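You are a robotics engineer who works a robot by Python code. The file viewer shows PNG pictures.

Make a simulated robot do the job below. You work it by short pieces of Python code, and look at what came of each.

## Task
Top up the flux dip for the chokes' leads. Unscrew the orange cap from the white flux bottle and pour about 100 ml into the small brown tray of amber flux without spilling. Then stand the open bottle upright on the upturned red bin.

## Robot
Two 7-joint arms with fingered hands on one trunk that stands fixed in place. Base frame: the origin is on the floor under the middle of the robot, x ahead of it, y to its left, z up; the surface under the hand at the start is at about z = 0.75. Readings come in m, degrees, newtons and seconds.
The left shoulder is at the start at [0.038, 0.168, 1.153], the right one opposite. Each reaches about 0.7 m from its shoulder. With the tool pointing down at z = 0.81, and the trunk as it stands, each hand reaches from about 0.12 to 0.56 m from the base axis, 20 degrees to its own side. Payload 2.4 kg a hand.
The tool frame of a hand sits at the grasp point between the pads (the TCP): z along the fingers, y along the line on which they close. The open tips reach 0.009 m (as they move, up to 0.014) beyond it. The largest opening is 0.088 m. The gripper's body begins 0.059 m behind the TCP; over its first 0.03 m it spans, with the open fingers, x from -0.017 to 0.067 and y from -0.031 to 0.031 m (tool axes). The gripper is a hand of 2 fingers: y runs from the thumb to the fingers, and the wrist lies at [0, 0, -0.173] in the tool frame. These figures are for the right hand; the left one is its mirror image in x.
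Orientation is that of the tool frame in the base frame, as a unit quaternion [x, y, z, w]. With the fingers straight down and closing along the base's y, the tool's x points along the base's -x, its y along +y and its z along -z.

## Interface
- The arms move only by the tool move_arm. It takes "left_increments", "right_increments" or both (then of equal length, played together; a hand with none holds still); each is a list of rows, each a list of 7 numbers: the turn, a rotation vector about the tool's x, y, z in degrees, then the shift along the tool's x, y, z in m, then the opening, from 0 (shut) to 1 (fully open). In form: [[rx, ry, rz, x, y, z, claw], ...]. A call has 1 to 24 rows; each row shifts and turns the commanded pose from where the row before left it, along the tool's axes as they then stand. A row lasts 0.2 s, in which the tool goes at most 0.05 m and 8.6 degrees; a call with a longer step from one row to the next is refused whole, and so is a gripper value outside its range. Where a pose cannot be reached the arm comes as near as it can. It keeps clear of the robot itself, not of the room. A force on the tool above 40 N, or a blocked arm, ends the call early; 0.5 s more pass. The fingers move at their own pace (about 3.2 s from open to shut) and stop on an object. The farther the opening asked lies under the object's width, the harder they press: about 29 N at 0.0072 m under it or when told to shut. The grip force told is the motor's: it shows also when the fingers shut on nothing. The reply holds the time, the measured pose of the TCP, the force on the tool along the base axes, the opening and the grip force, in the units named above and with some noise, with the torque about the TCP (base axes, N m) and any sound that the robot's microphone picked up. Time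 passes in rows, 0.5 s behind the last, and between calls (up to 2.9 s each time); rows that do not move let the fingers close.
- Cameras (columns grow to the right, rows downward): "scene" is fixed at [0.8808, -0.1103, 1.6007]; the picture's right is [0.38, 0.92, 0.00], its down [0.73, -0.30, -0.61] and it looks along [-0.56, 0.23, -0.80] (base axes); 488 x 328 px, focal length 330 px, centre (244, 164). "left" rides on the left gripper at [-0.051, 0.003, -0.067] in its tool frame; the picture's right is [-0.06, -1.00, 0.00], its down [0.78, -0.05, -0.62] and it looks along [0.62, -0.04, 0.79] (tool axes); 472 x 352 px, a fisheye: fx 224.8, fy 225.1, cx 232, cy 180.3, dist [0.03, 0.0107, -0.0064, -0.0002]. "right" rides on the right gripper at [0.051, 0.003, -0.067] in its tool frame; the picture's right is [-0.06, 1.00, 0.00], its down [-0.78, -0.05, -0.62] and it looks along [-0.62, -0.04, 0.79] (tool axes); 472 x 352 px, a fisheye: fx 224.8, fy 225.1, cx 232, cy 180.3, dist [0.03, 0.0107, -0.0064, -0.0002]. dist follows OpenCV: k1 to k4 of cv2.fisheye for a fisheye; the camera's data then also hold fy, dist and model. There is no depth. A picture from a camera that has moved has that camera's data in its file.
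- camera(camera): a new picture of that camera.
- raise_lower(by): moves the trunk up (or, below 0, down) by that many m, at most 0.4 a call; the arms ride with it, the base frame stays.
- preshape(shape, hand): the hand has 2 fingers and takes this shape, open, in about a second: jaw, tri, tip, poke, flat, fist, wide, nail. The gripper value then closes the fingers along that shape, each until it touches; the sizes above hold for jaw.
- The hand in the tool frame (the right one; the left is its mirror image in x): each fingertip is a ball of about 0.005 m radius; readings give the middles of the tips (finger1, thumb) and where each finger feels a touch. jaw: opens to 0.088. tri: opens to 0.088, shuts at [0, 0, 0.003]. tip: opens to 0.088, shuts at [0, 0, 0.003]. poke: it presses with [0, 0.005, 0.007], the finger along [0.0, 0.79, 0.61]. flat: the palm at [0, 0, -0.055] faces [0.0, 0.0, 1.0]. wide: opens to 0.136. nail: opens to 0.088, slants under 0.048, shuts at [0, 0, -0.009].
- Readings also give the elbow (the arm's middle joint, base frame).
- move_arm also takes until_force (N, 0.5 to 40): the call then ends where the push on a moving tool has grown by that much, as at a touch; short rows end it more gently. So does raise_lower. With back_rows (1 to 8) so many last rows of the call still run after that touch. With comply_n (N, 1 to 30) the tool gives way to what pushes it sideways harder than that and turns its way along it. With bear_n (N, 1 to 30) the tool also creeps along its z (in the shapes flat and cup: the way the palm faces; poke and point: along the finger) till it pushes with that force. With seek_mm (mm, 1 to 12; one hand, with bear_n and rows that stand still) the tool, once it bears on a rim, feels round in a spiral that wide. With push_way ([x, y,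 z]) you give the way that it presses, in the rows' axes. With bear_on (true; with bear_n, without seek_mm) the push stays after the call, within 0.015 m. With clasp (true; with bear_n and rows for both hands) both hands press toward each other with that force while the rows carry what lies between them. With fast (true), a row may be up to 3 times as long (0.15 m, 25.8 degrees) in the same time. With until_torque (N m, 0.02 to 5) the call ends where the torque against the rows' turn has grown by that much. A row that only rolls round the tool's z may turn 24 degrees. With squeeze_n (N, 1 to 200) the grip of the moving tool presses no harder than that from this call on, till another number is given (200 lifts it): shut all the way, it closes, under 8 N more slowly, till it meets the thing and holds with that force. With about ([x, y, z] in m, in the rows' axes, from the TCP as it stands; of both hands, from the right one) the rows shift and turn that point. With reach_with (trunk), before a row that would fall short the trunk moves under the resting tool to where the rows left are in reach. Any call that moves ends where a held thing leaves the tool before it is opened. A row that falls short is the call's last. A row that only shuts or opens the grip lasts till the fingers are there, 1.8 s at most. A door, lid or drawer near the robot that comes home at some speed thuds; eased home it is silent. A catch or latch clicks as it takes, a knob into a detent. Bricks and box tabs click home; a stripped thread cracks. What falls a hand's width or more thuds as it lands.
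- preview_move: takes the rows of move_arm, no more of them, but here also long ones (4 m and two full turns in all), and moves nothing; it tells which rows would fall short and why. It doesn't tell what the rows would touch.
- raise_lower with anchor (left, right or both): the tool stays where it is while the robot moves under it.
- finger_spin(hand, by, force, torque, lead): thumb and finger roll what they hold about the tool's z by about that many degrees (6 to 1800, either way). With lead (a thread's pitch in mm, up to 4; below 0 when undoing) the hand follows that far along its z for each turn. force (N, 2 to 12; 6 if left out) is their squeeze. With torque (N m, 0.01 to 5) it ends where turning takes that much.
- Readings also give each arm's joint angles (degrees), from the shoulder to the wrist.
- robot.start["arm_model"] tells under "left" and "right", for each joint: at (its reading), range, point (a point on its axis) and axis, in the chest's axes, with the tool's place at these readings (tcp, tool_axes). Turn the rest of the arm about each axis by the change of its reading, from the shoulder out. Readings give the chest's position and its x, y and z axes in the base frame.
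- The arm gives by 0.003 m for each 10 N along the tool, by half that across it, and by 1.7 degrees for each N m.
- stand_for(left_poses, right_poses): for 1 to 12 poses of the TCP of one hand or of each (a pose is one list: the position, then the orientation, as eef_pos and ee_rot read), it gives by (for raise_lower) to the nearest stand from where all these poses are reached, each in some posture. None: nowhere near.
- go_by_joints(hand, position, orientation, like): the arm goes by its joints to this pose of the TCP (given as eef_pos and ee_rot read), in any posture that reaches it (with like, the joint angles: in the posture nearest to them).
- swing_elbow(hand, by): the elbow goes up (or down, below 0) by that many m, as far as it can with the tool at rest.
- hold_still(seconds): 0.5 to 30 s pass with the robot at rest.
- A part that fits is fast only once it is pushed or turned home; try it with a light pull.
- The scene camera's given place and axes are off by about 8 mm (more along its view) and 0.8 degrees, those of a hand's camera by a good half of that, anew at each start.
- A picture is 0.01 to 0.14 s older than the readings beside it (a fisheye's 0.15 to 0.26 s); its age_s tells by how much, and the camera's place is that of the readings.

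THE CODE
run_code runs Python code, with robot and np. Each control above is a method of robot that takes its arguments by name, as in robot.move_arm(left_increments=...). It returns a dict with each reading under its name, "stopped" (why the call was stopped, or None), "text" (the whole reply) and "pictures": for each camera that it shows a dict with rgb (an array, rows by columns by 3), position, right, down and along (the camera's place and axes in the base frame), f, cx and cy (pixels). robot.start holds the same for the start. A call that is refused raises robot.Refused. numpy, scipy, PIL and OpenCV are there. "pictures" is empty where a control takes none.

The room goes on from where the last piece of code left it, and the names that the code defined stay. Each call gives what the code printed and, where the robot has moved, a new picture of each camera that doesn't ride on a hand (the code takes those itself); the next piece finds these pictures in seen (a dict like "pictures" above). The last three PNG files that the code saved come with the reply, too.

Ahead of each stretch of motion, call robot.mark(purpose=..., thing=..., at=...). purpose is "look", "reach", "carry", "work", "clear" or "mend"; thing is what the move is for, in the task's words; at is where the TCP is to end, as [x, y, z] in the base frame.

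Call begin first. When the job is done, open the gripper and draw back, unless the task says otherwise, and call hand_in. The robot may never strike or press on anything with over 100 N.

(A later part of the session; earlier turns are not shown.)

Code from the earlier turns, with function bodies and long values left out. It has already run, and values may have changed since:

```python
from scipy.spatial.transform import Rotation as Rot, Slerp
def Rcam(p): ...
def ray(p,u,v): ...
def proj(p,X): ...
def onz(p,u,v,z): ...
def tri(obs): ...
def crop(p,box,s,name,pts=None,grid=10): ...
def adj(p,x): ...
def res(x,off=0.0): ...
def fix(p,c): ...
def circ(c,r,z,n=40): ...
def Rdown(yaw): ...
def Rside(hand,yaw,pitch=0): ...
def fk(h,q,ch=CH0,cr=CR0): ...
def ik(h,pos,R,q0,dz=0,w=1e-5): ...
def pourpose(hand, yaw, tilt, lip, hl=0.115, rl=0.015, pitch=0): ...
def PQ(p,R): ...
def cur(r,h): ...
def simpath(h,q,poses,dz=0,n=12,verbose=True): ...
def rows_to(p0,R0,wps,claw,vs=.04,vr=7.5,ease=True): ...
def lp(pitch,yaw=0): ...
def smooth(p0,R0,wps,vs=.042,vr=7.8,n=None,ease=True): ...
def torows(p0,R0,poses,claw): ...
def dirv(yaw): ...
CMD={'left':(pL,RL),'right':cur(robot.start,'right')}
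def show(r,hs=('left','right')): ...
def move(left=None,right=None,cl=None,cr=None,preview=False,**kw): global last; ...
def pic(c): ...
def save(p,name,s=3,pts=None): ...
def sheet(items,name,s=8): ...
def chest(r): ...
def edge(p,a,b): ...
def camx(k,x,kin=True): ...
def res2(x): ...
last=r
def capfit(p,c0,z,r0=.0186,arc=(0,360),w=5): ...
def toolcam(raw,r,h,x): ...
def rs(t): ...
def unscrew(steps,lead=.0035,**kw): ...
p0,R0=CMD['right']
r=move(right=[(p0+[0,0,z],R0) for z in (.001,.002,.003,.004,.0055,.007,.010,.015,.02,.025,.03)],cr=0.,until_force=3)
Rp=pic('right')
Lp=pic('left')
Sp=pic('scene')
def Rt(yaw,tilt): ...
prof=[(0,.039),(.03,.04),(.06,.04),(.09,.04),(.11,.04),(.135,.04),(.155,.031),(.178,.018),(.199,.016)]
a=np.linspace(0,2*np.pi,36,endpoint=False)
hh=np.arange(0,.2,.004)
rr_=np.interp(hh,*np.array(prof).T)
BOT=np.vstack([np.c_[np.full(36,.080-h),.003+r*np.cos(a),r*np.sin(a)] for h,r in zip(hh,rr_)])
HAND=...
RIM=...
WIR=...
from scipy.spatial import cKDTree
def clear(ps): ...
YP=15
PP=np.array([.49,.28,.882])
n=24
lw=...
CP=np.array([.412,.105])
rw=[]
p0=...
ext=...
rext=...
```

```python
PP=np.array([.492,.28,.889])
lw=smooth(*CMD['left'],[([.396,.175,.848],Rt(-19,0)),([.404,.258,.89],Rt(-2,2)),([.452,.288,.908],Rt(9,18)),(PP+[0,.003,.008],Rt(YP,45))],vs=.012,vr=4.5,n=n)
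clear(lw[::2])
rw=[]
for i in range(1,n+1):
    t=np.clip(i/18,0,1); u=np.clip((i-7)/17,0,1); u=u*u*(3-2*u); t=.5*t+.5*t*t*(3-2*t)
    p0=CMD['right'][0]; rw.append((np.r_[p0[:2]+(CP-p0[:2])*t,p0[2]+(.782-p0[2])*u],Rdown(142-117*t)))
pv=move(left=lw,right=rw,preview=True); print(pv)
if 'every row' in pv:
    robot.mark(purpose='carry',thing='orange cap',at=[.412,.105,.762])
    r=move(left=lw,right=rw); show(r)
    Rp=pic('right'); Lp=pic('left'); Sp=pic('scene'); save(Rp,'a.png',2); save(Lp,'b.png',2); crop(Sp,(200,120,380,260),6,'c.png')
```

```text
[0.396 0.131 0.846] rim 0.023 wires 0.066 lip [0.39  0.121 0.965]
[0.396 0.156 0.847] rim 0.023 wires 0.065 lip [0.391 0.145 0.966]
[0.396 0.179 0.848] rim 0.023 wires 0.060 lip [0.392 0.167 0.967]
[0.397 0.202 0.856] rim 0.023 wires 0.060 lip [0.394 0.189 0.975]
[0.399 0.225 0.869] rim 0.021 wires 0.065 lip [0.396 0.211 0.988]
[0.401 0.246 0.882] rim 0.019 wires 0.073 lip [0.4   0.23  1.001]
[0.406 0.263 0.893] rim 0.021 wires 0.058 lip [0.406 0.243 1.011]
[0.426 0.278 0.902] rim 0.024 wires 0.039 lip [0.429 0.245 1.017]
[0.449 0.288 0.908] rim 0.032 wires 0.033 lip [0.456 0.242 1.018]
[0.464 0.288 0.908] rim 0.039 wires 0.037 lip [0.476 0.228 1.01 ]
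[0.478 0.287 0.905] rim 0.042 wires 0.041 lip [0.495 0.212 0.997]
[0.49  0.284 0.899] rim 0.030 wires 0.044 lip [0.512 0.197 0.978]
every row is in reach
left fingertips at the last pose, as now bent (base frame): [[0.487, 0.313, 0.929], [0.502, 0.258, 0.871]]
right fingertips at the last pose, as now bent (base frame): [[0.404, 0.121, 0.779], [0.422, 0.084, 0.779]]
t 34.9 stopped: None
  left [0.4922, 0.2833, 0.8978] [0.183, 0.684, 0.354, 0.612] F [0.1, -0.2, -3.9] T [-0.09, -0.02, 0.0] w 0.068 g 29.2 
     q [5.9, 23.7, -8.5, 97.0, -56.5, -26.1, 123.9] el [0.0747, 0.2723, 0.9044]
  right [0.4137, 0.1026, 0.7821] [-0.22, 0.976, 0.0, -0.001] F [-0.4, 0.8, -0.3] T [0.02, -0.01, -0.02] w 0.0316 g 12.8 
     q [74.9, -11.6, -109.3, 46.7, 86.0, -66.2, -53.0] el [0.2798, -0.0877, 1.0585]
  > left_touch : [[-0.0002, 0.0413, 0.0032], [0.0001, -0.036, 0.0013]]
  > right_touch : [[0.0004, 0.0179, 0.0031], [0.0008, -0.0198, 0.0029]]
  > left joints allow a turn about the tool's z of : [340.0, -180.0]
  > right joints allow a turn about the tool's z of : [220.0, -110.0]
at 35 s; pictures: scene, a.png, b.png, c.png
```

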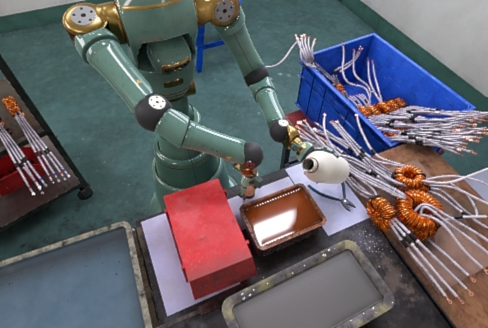

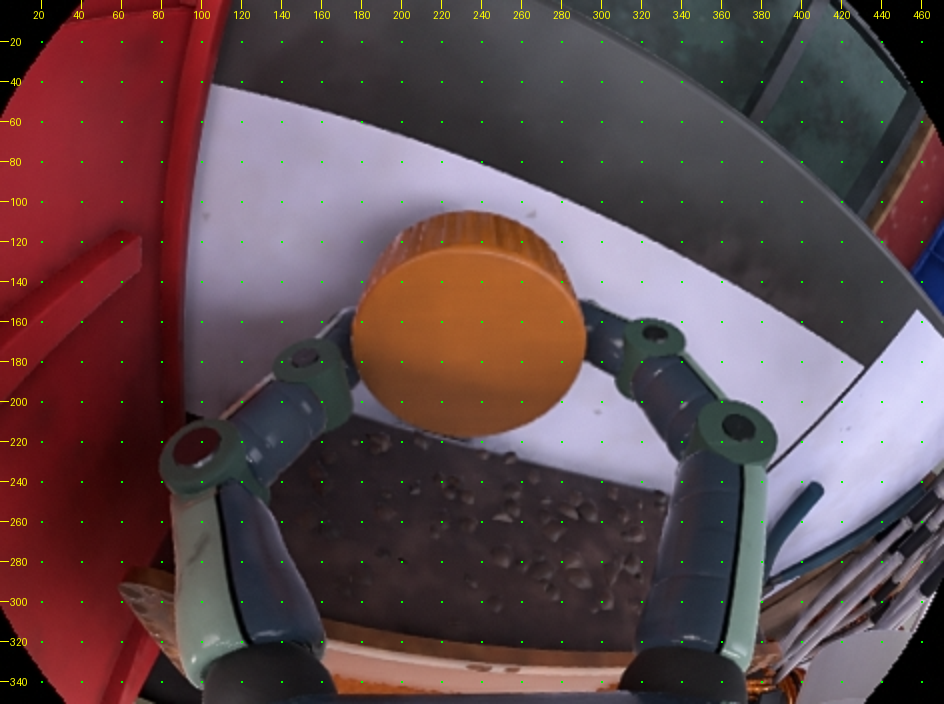

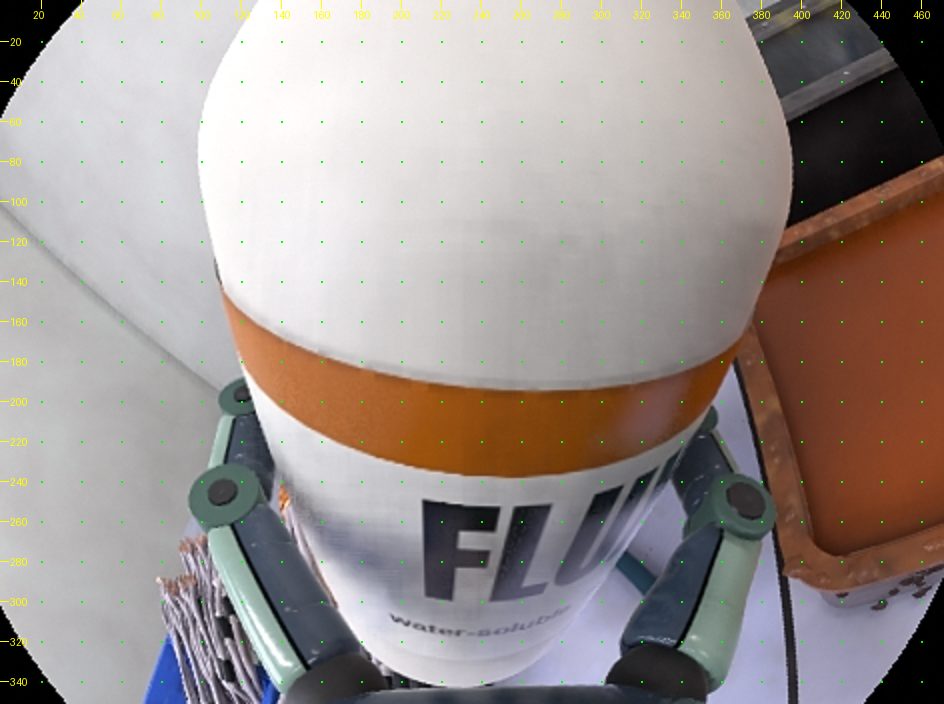

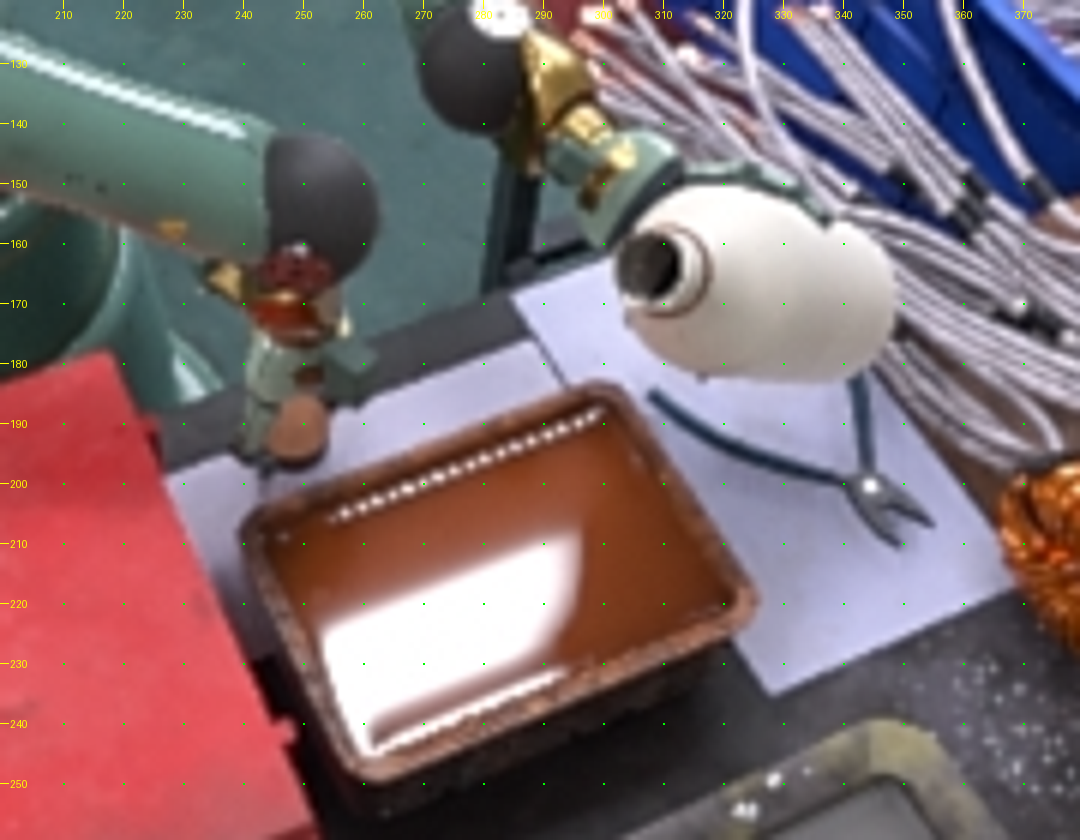

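```python
Lp45,Sp45=Lp,Sp
p0,R0=CMD['right']
zs=[.777,.772,.768,.766,.764,.762,.760,.758,.756,.754]
r=move(right=[(np.r_[p0[:2],z],R0) for z in zs],until_force=2.5); show(r,['right'])
Rp=pic('right'); save(Rp,'a.png',2)
```

```text
t 37.3 stopped: stopped in row 9 (right hand): the force on the tool changed by as much as was asked; the commanded pose now lies on the row's line, as far along as the tool got
  right [0.4136, 0.1026, 0.7596] [-0.22, 0.976, 0.0, -0.001] F [0.2, 0.7, 2.8] T [0.02, 0.03, 0.02] w 0.0311 g 16.0 
     q [70.7, -14.7, -109.3, 38.5, 85.2, -64.4, -57.3] el [0.2657, -0.0735, 1.0435]
  > left_touch : [[-0.0005, 0.0404, 0.0035], [0.0001, -0.0362, 0.0009]]
  > right_touch : [[0.0004, 0.0178, 0.003], [0.0015, -0.0182, 0.0031]]
  > right joints allow a turn about the tool's z of : [230.0, -110.0]
  > stopped in row 9 (right hand) : the force on the tool changed by as much as was asked; the commanded pose now lies on the row's line, as far along as the tool got
at 37 s; pictures: scene, a.png
```

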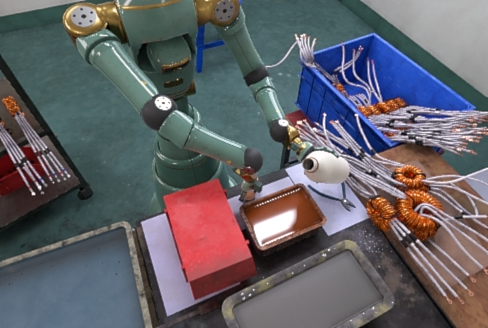

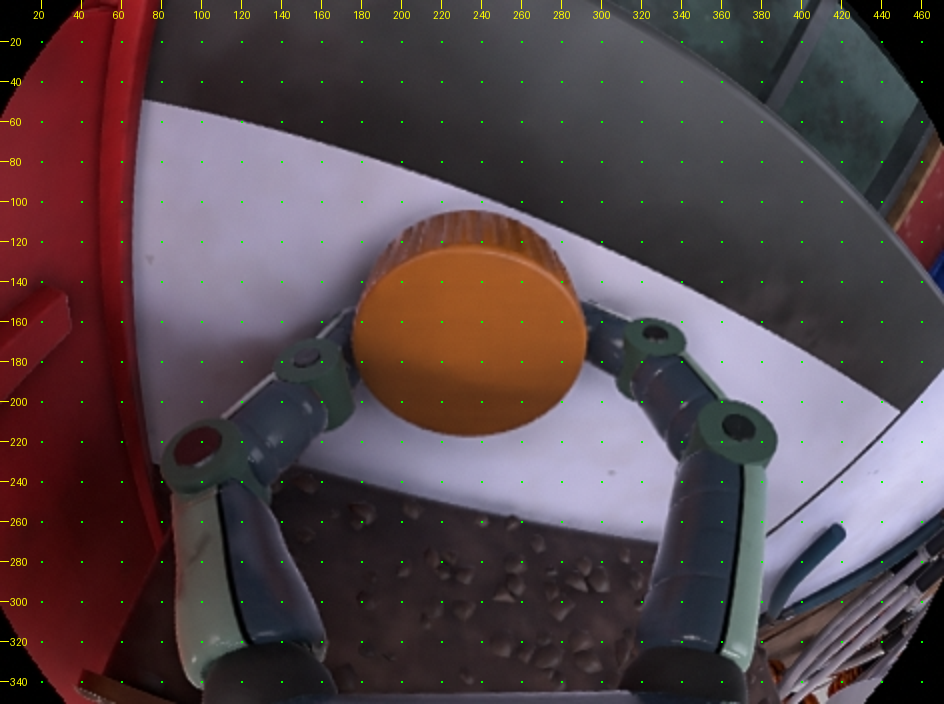

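```python
p0=np.array([.4125,.104,.759]); CMD['right']=(p0,Rdown(25))
PARK=np.array([.425,.035,.945])
up=smooth(p0+[0,0,.0015],Rdown(25),[(p0+[0,0,.03],Rdown(25)),(p0+[0,-.004,.125],Rdown(28)),(PARK,Rdown(40))],vs=.028)
ps=[(p0,Rdown(25)),(p0+[0,0,.0015],Rdown(25))]+up
cr=[.58,.58]+list(np.interp(np.arange(len(up)),[0,3,len(up)-2],[.58,.58,1]))
pv=move(right=ps,preview=True); print(pv)
robot.mark(purpose='clear',thing='orange cap',at=[float(x) for x in PARK])
r=move(right=ps,cr=cr); show(r)
robot.mark(purpose='work',thing='white flux bottle',at=[float(x) for x in PP])
w0=robot.hold_still(seconds=15); print(w0['left_mean force'],w0['right_mean force'])
Rp=pic('right'); Lp=pic('left'); Sp=pic('scene')
pl,Rl=cur(last,'left'); mouth=pl+Rl.apply(np.c_[np.full(36,-.119),.003+.016*np.cos(a),.016*np.sin(a)])
pts=np.vstack([mouth,RIM[::2]])
save(Rp,'a.png',3,proj(Rp,pts)); crop(Lp,(350,50,472,320),4,'b.png',proj(Lp,RIM)); crop(Sp,(200,120,380,260),6,'c.png',proj(Sp,pts))
```

```text
every row is in reach
right fingertips at the last pose, as now bent (base frame): [[0.413, 0.049, 0.942], [0.439, 0.018, 0.942]]
t 40.6 stopped: None
  left [0.492, 0.2836, 0.8977] [0.182, 0.684, 0.354, 0.611] F [-0.1, 0.8, -3.8] T [-0.05, -0.02, 0.01] w 0.068 g 29.4 
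     q [5.9, 23.7, -8.4, 97.0, -56.4, -26.0, 124.1] el [0.0747, 0.2723, 0.9044]
  right [0.4236, 0.0352, 0.9446] [-0.344, 0.939, 0.001, 0.002] F [0.6, 0.5, -0.8] T [0.02, -0.01, 0.01] w 0.0874 g 0.1 
     q [95.4, 10.2, -99.2, 80.3, 92.6, -81.3, -60.4] el [0.3079, -0.187, 1.1533]
  > left_touch : [[-0.0001, 0.041, 0.0035], [0.0004, -0.0362, 0.0011]]
  > right joints allow a turn about the tool's z of : [230.0, -110.0]
[0.05, -0.03, -3.31] [0.0, -0.02, 0.0]
at 56 s; pictures: scene, a.png, b.png, c.png
```

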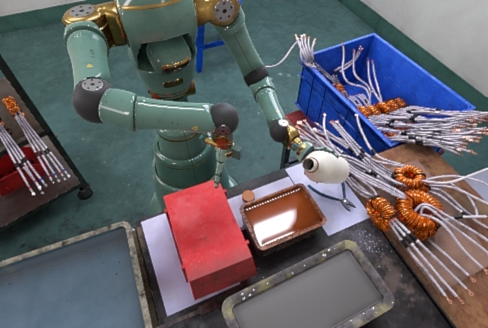

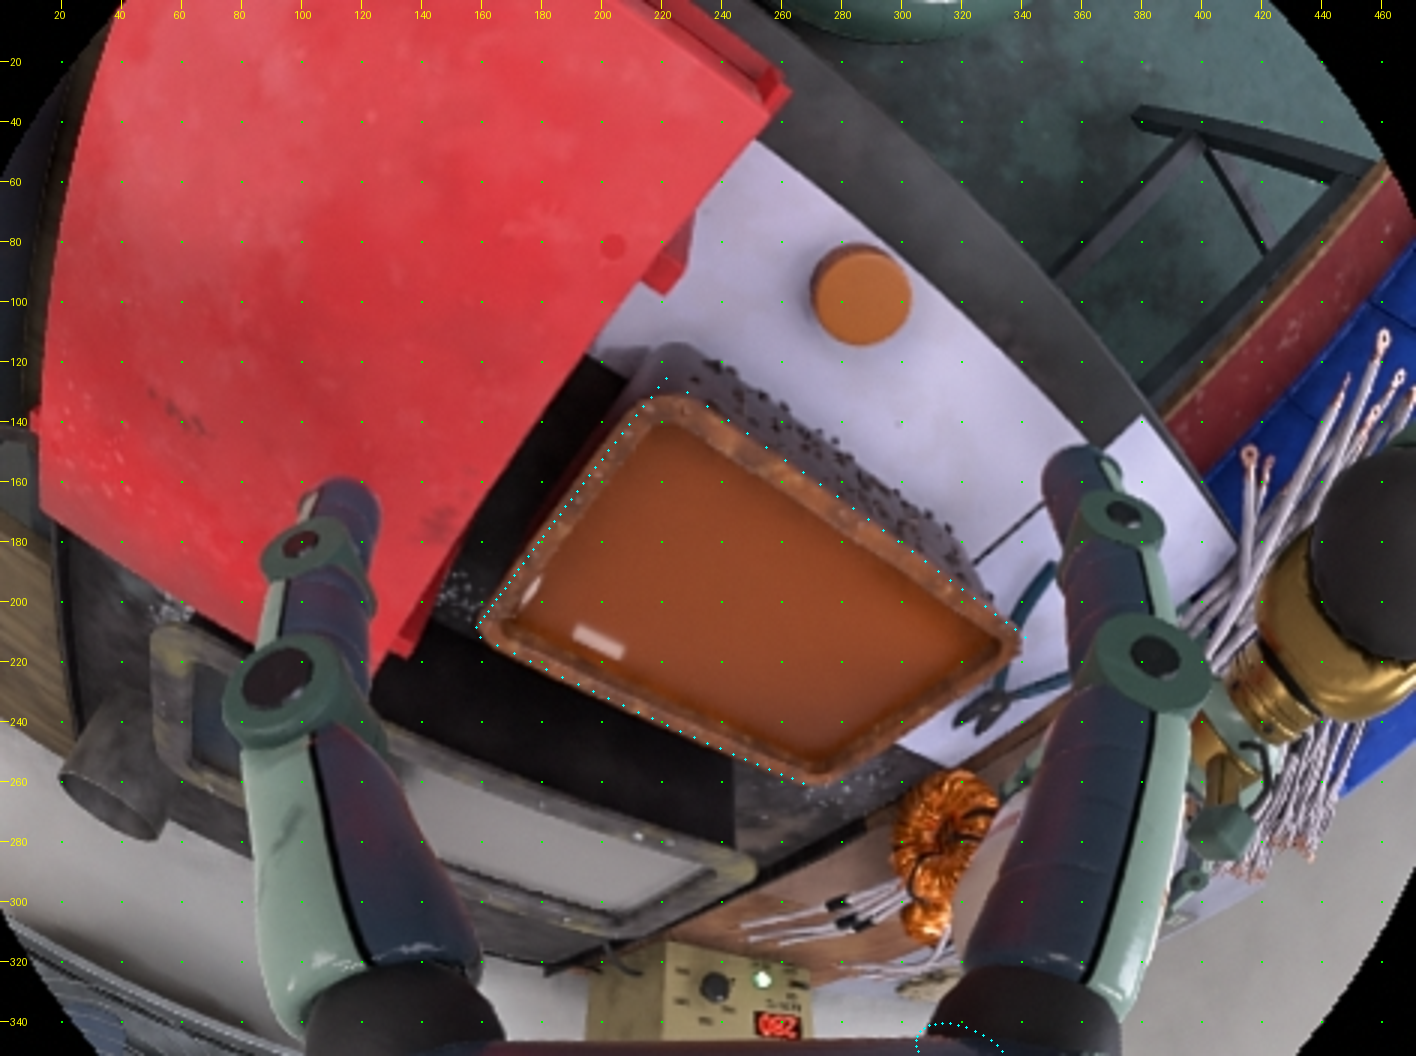

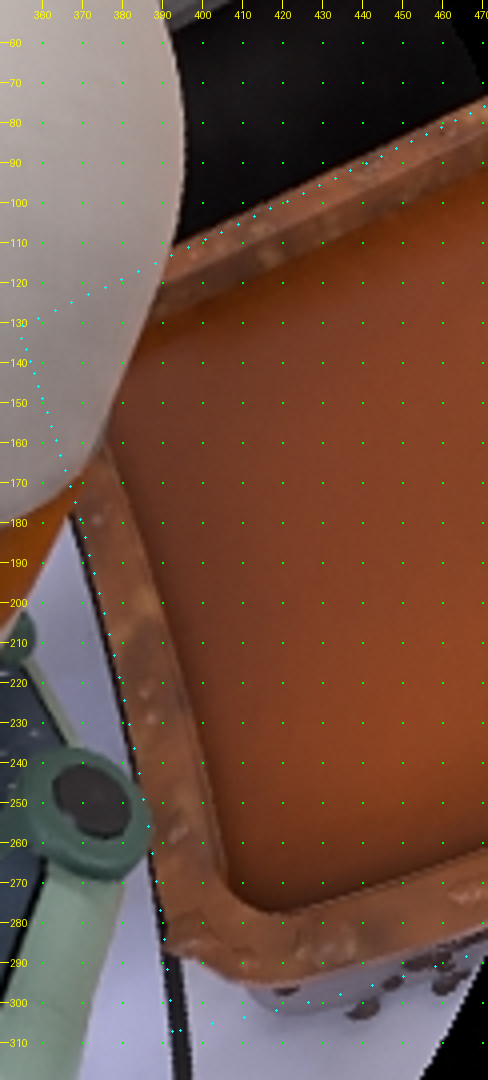

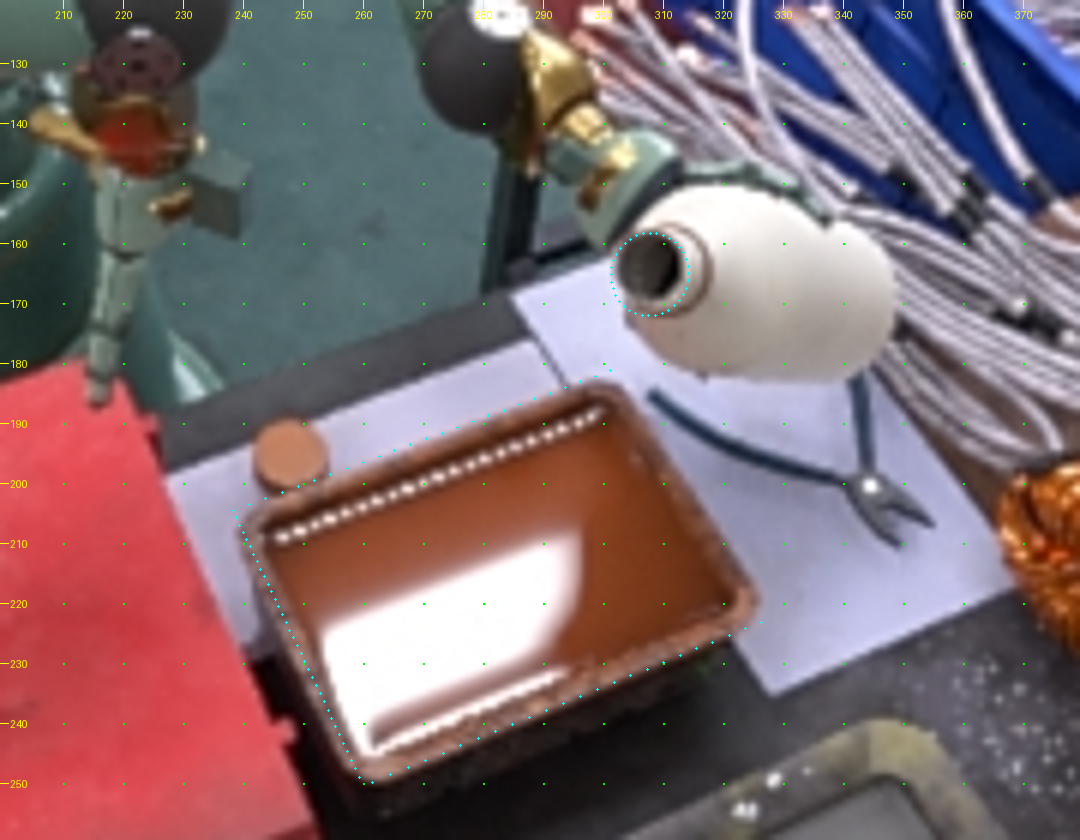

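```python
import time
def avg(c,n=8):
    ps=[pic(c) for i in range(n)]; q=dict(ps[0]); q['f32']=np.mean([p['rgb'].astype(float) for p in ps],0); q['rgb']=np.clip(q['f32']+.5,0,255).astype(np.uint8); q['sd']=np.std([p['rgb'].astype(float) for p in ps],0).mean(); return q
t0=time.time(); R0b=avg('right'); S0b=avg('scene'); L0b=avg('left'); print(time.time()-t0,R0b['sd'],S0b['sd'],L0b['sd'])
def enh(p,g=2.2,o=40): q=dict(p); q['rgb']=np.clip((p.get('f32',p['rgb']).astype(float)-[o,o/3,0])*g,0,255).astype(np.uint8); return q
crop(enh(R0b),(150,120,350,270),7,'a.png'); crop(enh(L0b),(370,65,472,165),10,'b.png'); crop(enh(S0b,1.8),(232,175,335,258),11,'c.png')
# retained volume against tilt
pin=np.array([(0.002,.036),(.008,.0385),(.135,.0385),(.145,.036),(.16,.028),(.178,.0135),(.199,.0135)])
gx,gy,gz=np.meshgrid(np.arange(-.04,.04,.0005)+.00025,np.arange(-.04,.04,.001)+.0005,np.arange(.002,.199,.001)+.0005,indexing='ij')
m=np.hypot(gx,gy)<np.interp(gz,*pin.T); vx,vz=gx[m],gz[m]; print('cap',m.sum()*.0005)
def Vret(t): t=np.radians(t); return (((vz-.199)*np.cos(t)-(vx-.0135)*np.sin(t))<0).sum()*.0005
print([(t,round(Vret(t))) for t in(60,65,70,75,78,80,82,84,86,88,90,92,94,96,100)])
```

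```text
7.689958810806274 3.907318003697717 0.6944953686407326 6.24052903594702
cap 745.586
[(60, 701), (65, 674), (70, 632), (75, 561), (78, 496), (80, 448), (82, 399), (84, 348), (86, 298), (88, 249), (90, 201), (92, 155), (94, 113), (96, 75), (100, 29)]
at 56 s; pictures: a.png, b.png, c.png
```

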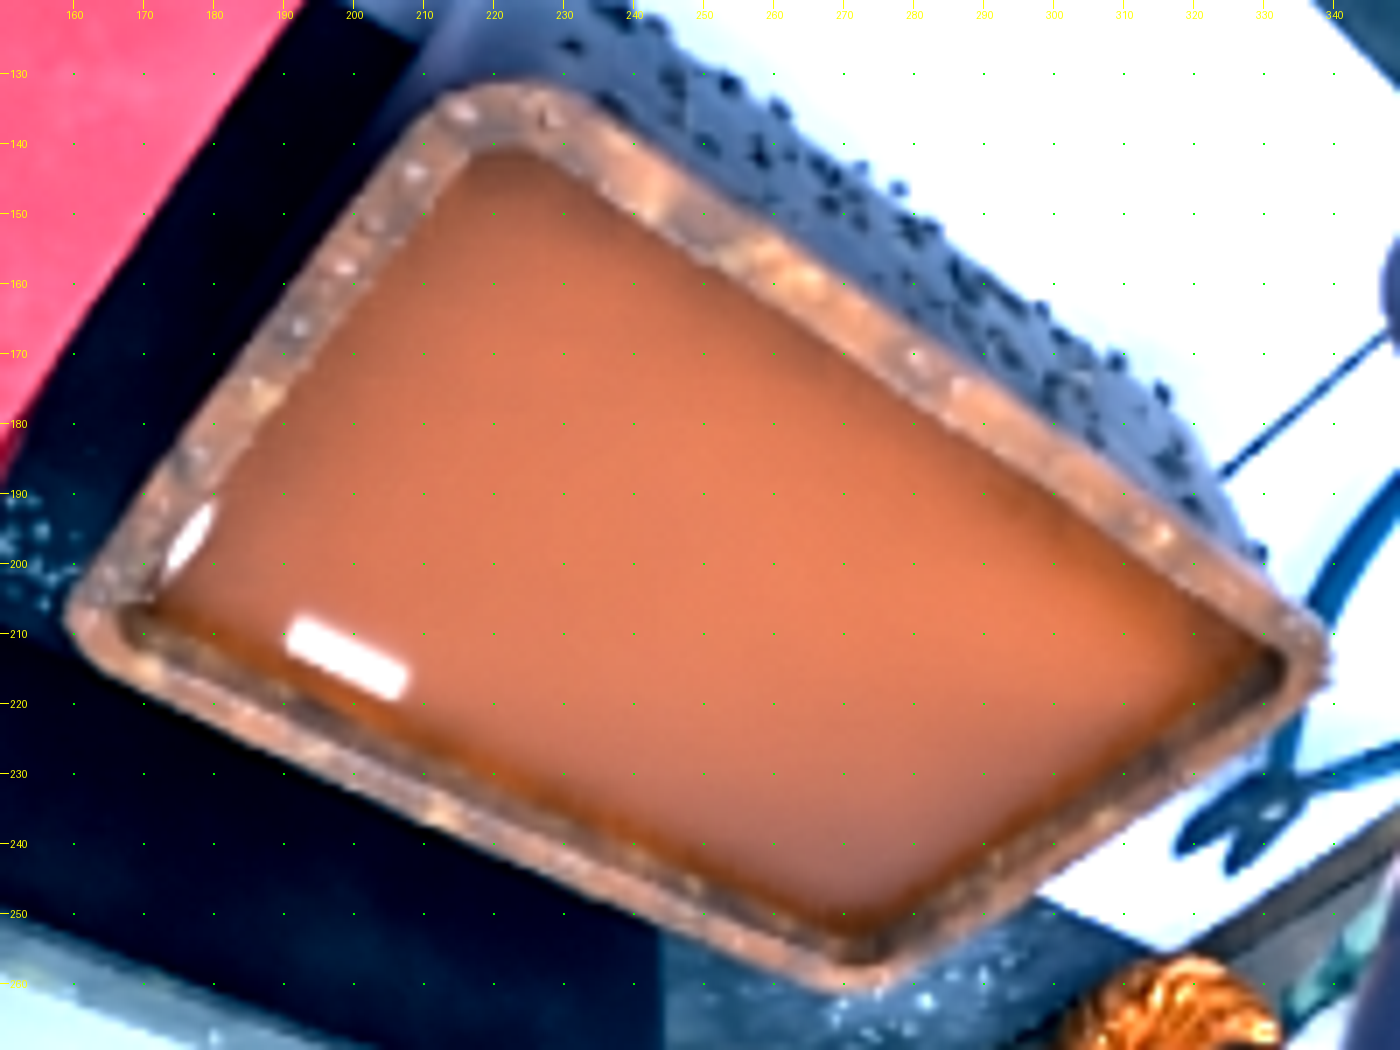

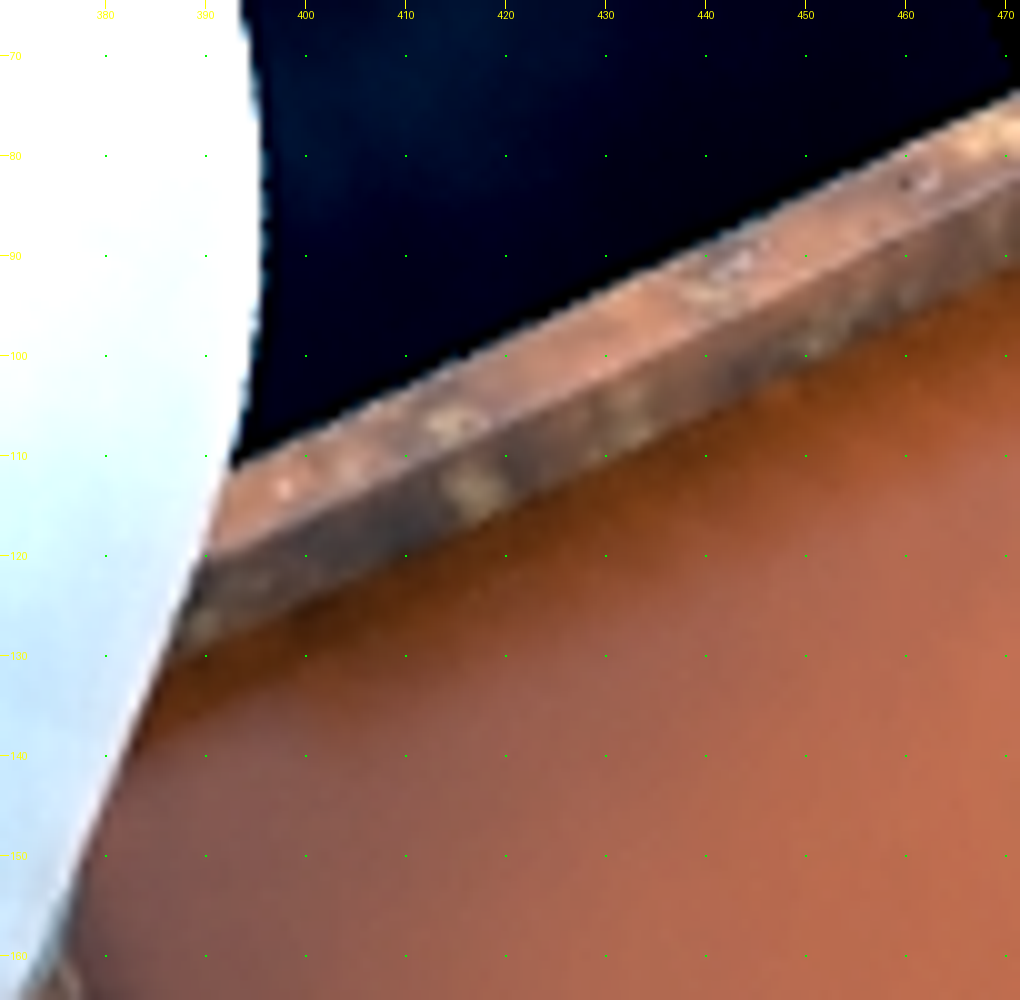

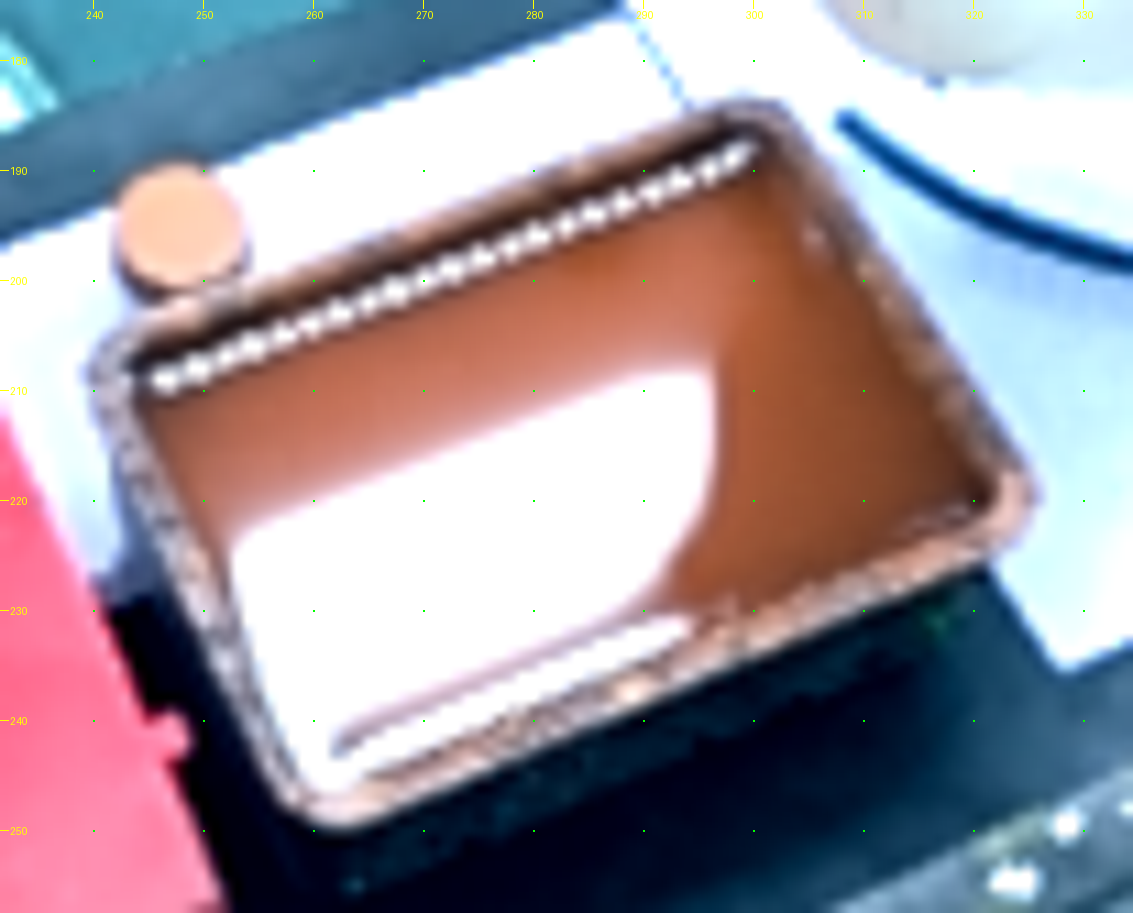

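```python
from scipy.ndimage import map_coordinates,gaussian_filter1d
def wallprof(p,wall='far',rng=(.12,.20)):
    zs=np.arange(.835,.795,-.00025); ys=np.linspace(*rng,80); im=p.get('f32',p['rgb'].astype(float)); out=[]
    for z in zs:
        X=np.c_[.5925-.012*(ys-.05)/1,ys,np.full(80,z)] if wall=='far' else np.c_[ys,np.full(80,.234),np.full(80,z)]
        uv=proj(p,X); out.append([map_coordinates(im[...,c],[uv[:,1],uv[:,0]],order=1).mean() for c in range(3)])
    return zs,np.array(out)
def level(p,wall='far',rng=(.12,.20)):
    zs,v=wallprof(p,wall,rng); sat=(v[:,0]-v[:,2])/(v[:,0]+v[:,2]+1)
    gb=gaussian_filter1d(v[:,0],2,order=1); i0=np.argmax(gb[:90]); i1=i0+np.argmin(gb[i0:i0+50])
    gs=gaussian_filter1d(sat,2,order=1); i2=i1+np.argmax(gs[i1:i1+60])
    return np.round([zs[i0]*1000,zs[i1]*1000,zs[i2]*1000,(zs[i1]-zs[i2])*1000],2)
print(level(R0b,rng=(.08,.2)),level(L0b,rng=(.14,.2)))
for uv in [(220,139),(166,208.5),(271,258),(333,214)]: print(onz(R0b,*uv,.8225))
TILT=45.
def tilt_to(t1,n,p1=None,hold=0):
    global TILT
    p0=CMD['left'][0]; p1=p0 if p1 is None else np.array(p1)
    w=np.ones(n)
    if n>3: w[0]=w[-1]=.4; w[1]=w[-2]=.8
    s=np.cumsum(w)/w.sum()
    ps=[(p0+(p1-p0)*u,Rt(YP,TILT+(t1-TILT)*u)) for u in s]; ps+=[ps[-1]]*hold
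    r=move(left=ps); TILT=t1; return r
def look(nav=3):
    global Rp,Lp,Sp
    Rp=avg('right',nav); Lp=avg('left',nav); Sp=pic('scene')
    pl,Rl=cur(last,'left'); print('tilt meas %.1f'%np.degrees(np.arccos(-Rl.apply([1,0,0])[2])),'lip',pl+Rl.apply([-.119,-.011,0]),'level R',level(Rp,rng=(.08,.2)),'L',level(Lp,rng=(.15,.21)))
    crop(Rp,(150,120,420,352),5,'a.png'); save(Lp,'b.png',2); crop(Sp,(220,130,370,260),7,'c.png')
r=tilt_to(74,12,PP); show(r,['left']); look()
```

```text
[832.5  823.5  815.75   7.75] [831.75 824.   816.5    7.5 ]
[0.4724 0.057  0.8225]
[0.5898 0.0579 0.8225]
[0.5917 0.2383 0.8225]
[0.4697 0.2357 0.8225]
t 58.4 stopped: None
  left [0.492, 0.2801, 0.8898] [0.347, 0.618, 0.496, 0.502] F [0.3, 0.8, -3.2] T [-0.07, 0.01, -0.03] w 0.0675 g 29.2 
     q [7.5, 29.7, -16.4, 95.7, -60.2, -32.4, 105.6] el [0.0792, 0.2968, 0.9169]
  > left_touch : [[-0.0002, 0.0408, 0.0024], [0.0005, -0.0356, 0.0]]
  > left joints allow a turn about the tool's z of : [310.0, -210.0]
tilt meas 74.0 lip [0.5232 0.1669 0.9121] level R [832.75 823.75 816.     7.75] L [827.25 821.   813.5    7.5 ]
at 58 s; pictures: scene, a.png, b.png, c.png
```

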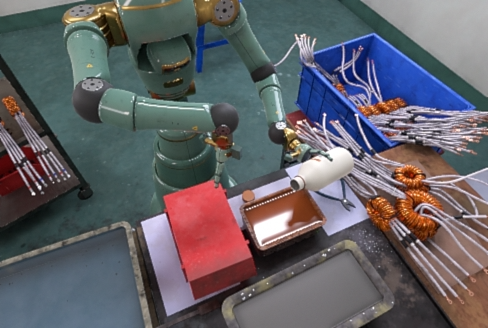

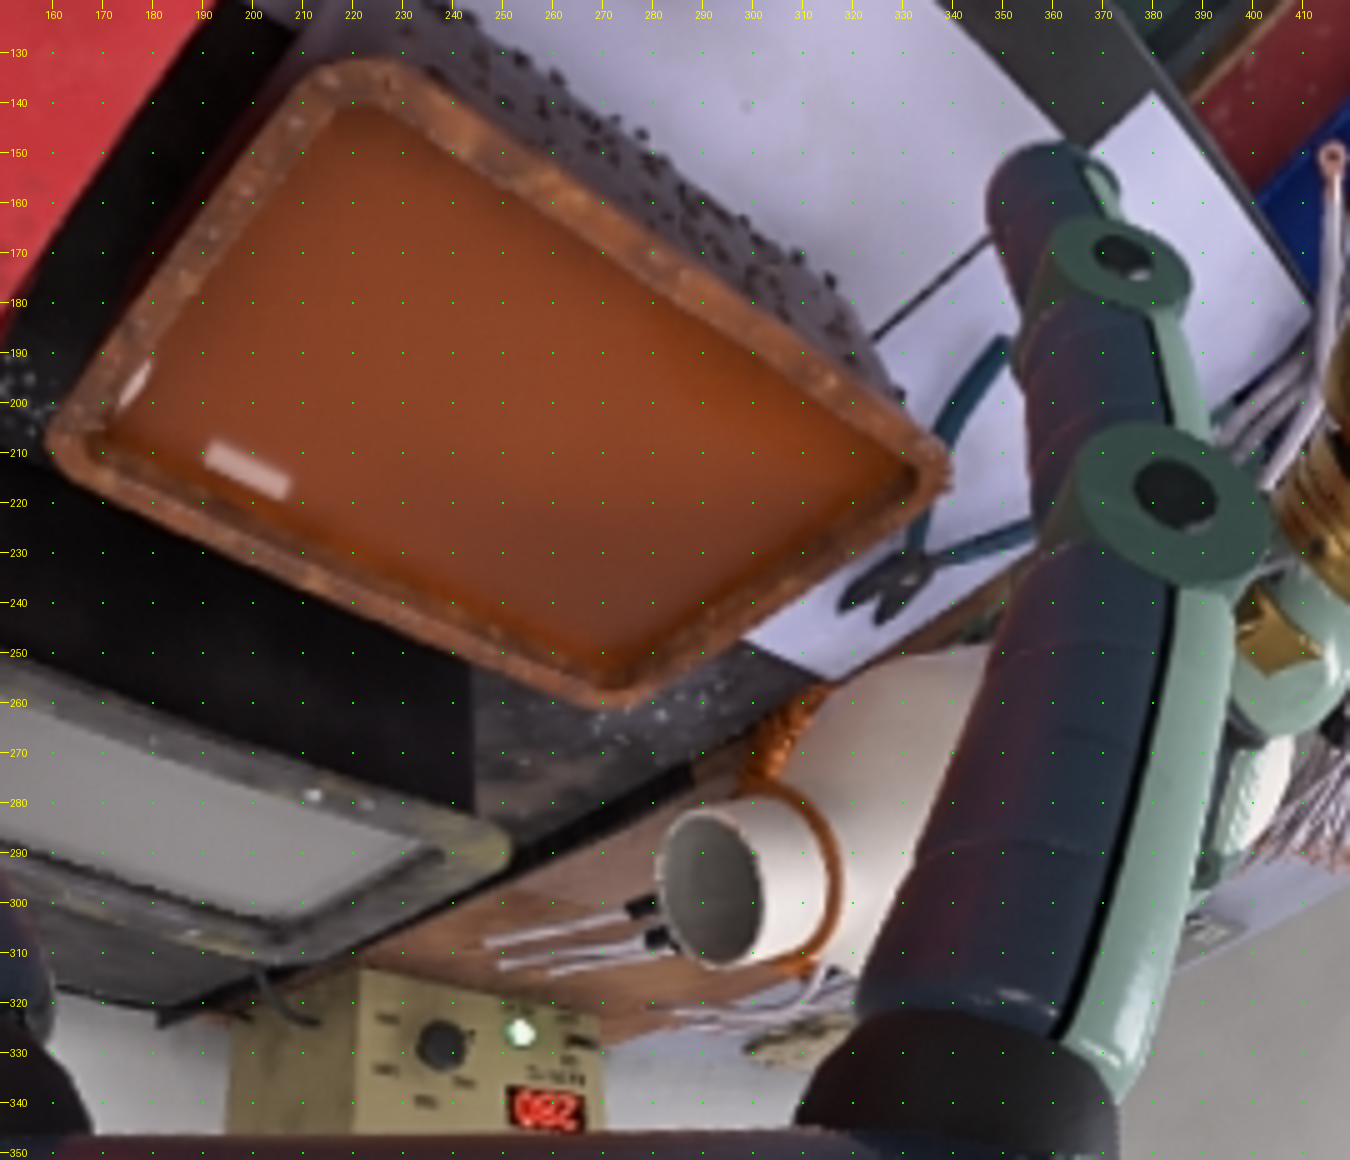

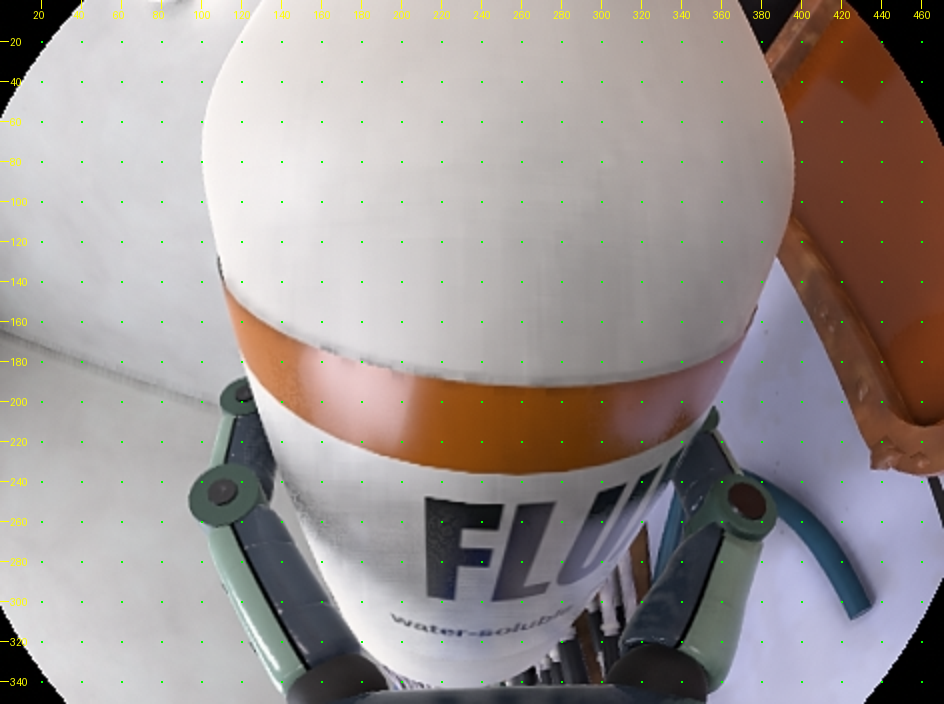

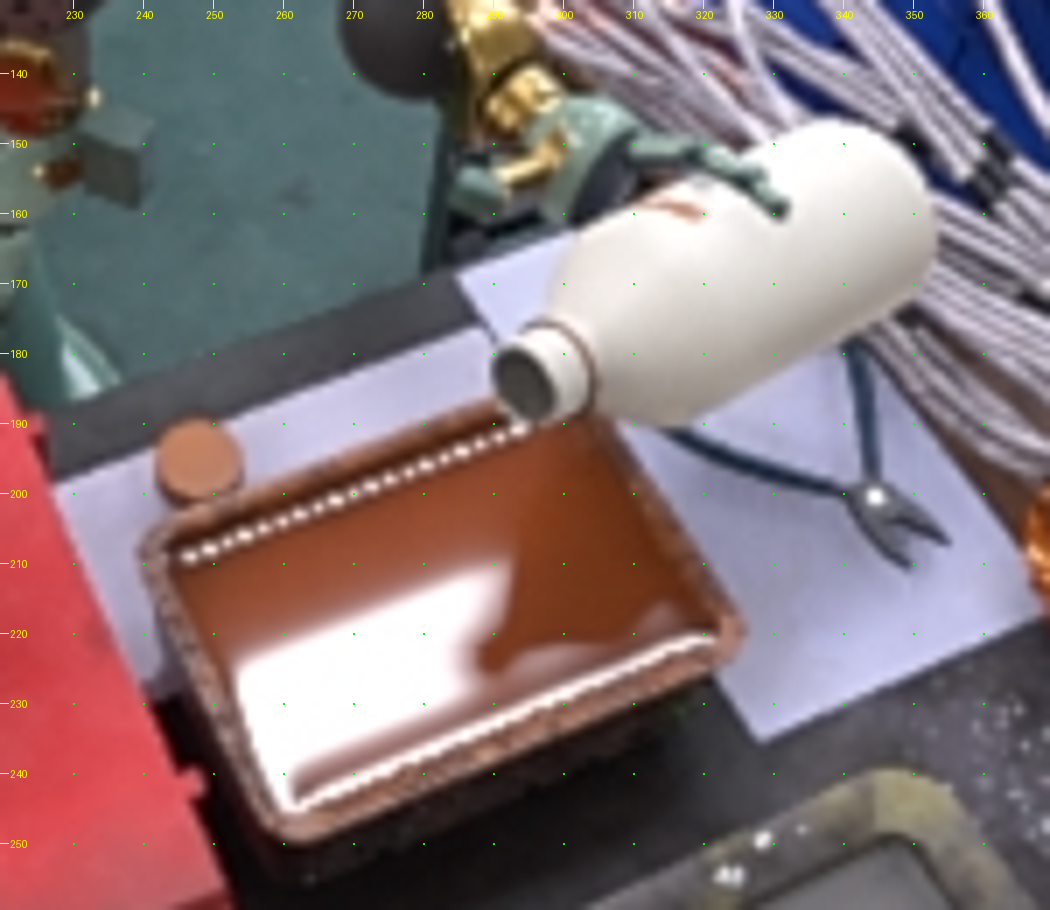

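```python
print(tri([(Rp,292,297),(Sp,294.5,184)]))
pl,Rl=cur(last,'left'); print(pl+Rl.apply([-.119,.003,0]))
PP=np.array([.494,.278,.883]); clear([(PP,Rt(YP,t)) for t in(81,85,90,95)])
r=tilt_to(81,7,PP); show(r,['left']); look()
```

```text
(array([0.5169, 0.1761, 0.9288]), [0.0012, 0.0012])
[0.5222 0.1706 0.9255]
[0.494 0.278 0.883] rim 0.008 wires 0.038 lip [0.525 0.163 0.89 ]
[0.494 0.278 0.883] rim 0.011 wires 0.037 lip [0.525 0.162 0.881]
[0.494 0.278 0.883] rim 0.015 wires 0.038 lip [0.525 0.163 0.871]
[0.494 0.278 0.883] rim 0.020 wires 0.040 lip [0.524 0.165 0.861]
t 60.1 stopped: None
  left [0.4938, 0.2794, 0.884] [0.384, 0.595, 0.526, 0.471] F [-0.3, -0.1, -3.3] T [-0.05, -0.03, 0.0] w 0.0671 g 28.9 
     q [8.4, 29.7, -18.1, 93.6, -62.9, -32.8, 101.9] el [0.0842, 0.2963, 0.9174]
  > left_touch : [[-0.0004, 0.0409, 0.0029], [-0.0008, -0.036, 0.0002]]
  > left joints allow a turn about the tool's z of : [310.0, -230.0]
tilt meas 81.0 lip [0.5253 0.1644 0.8918] level R [832.5 823.5 816.    7.5] L [814.5  802.75 799.5    3.25]
at 60 s; pictures: scene, a.png, b.png, c.png
```

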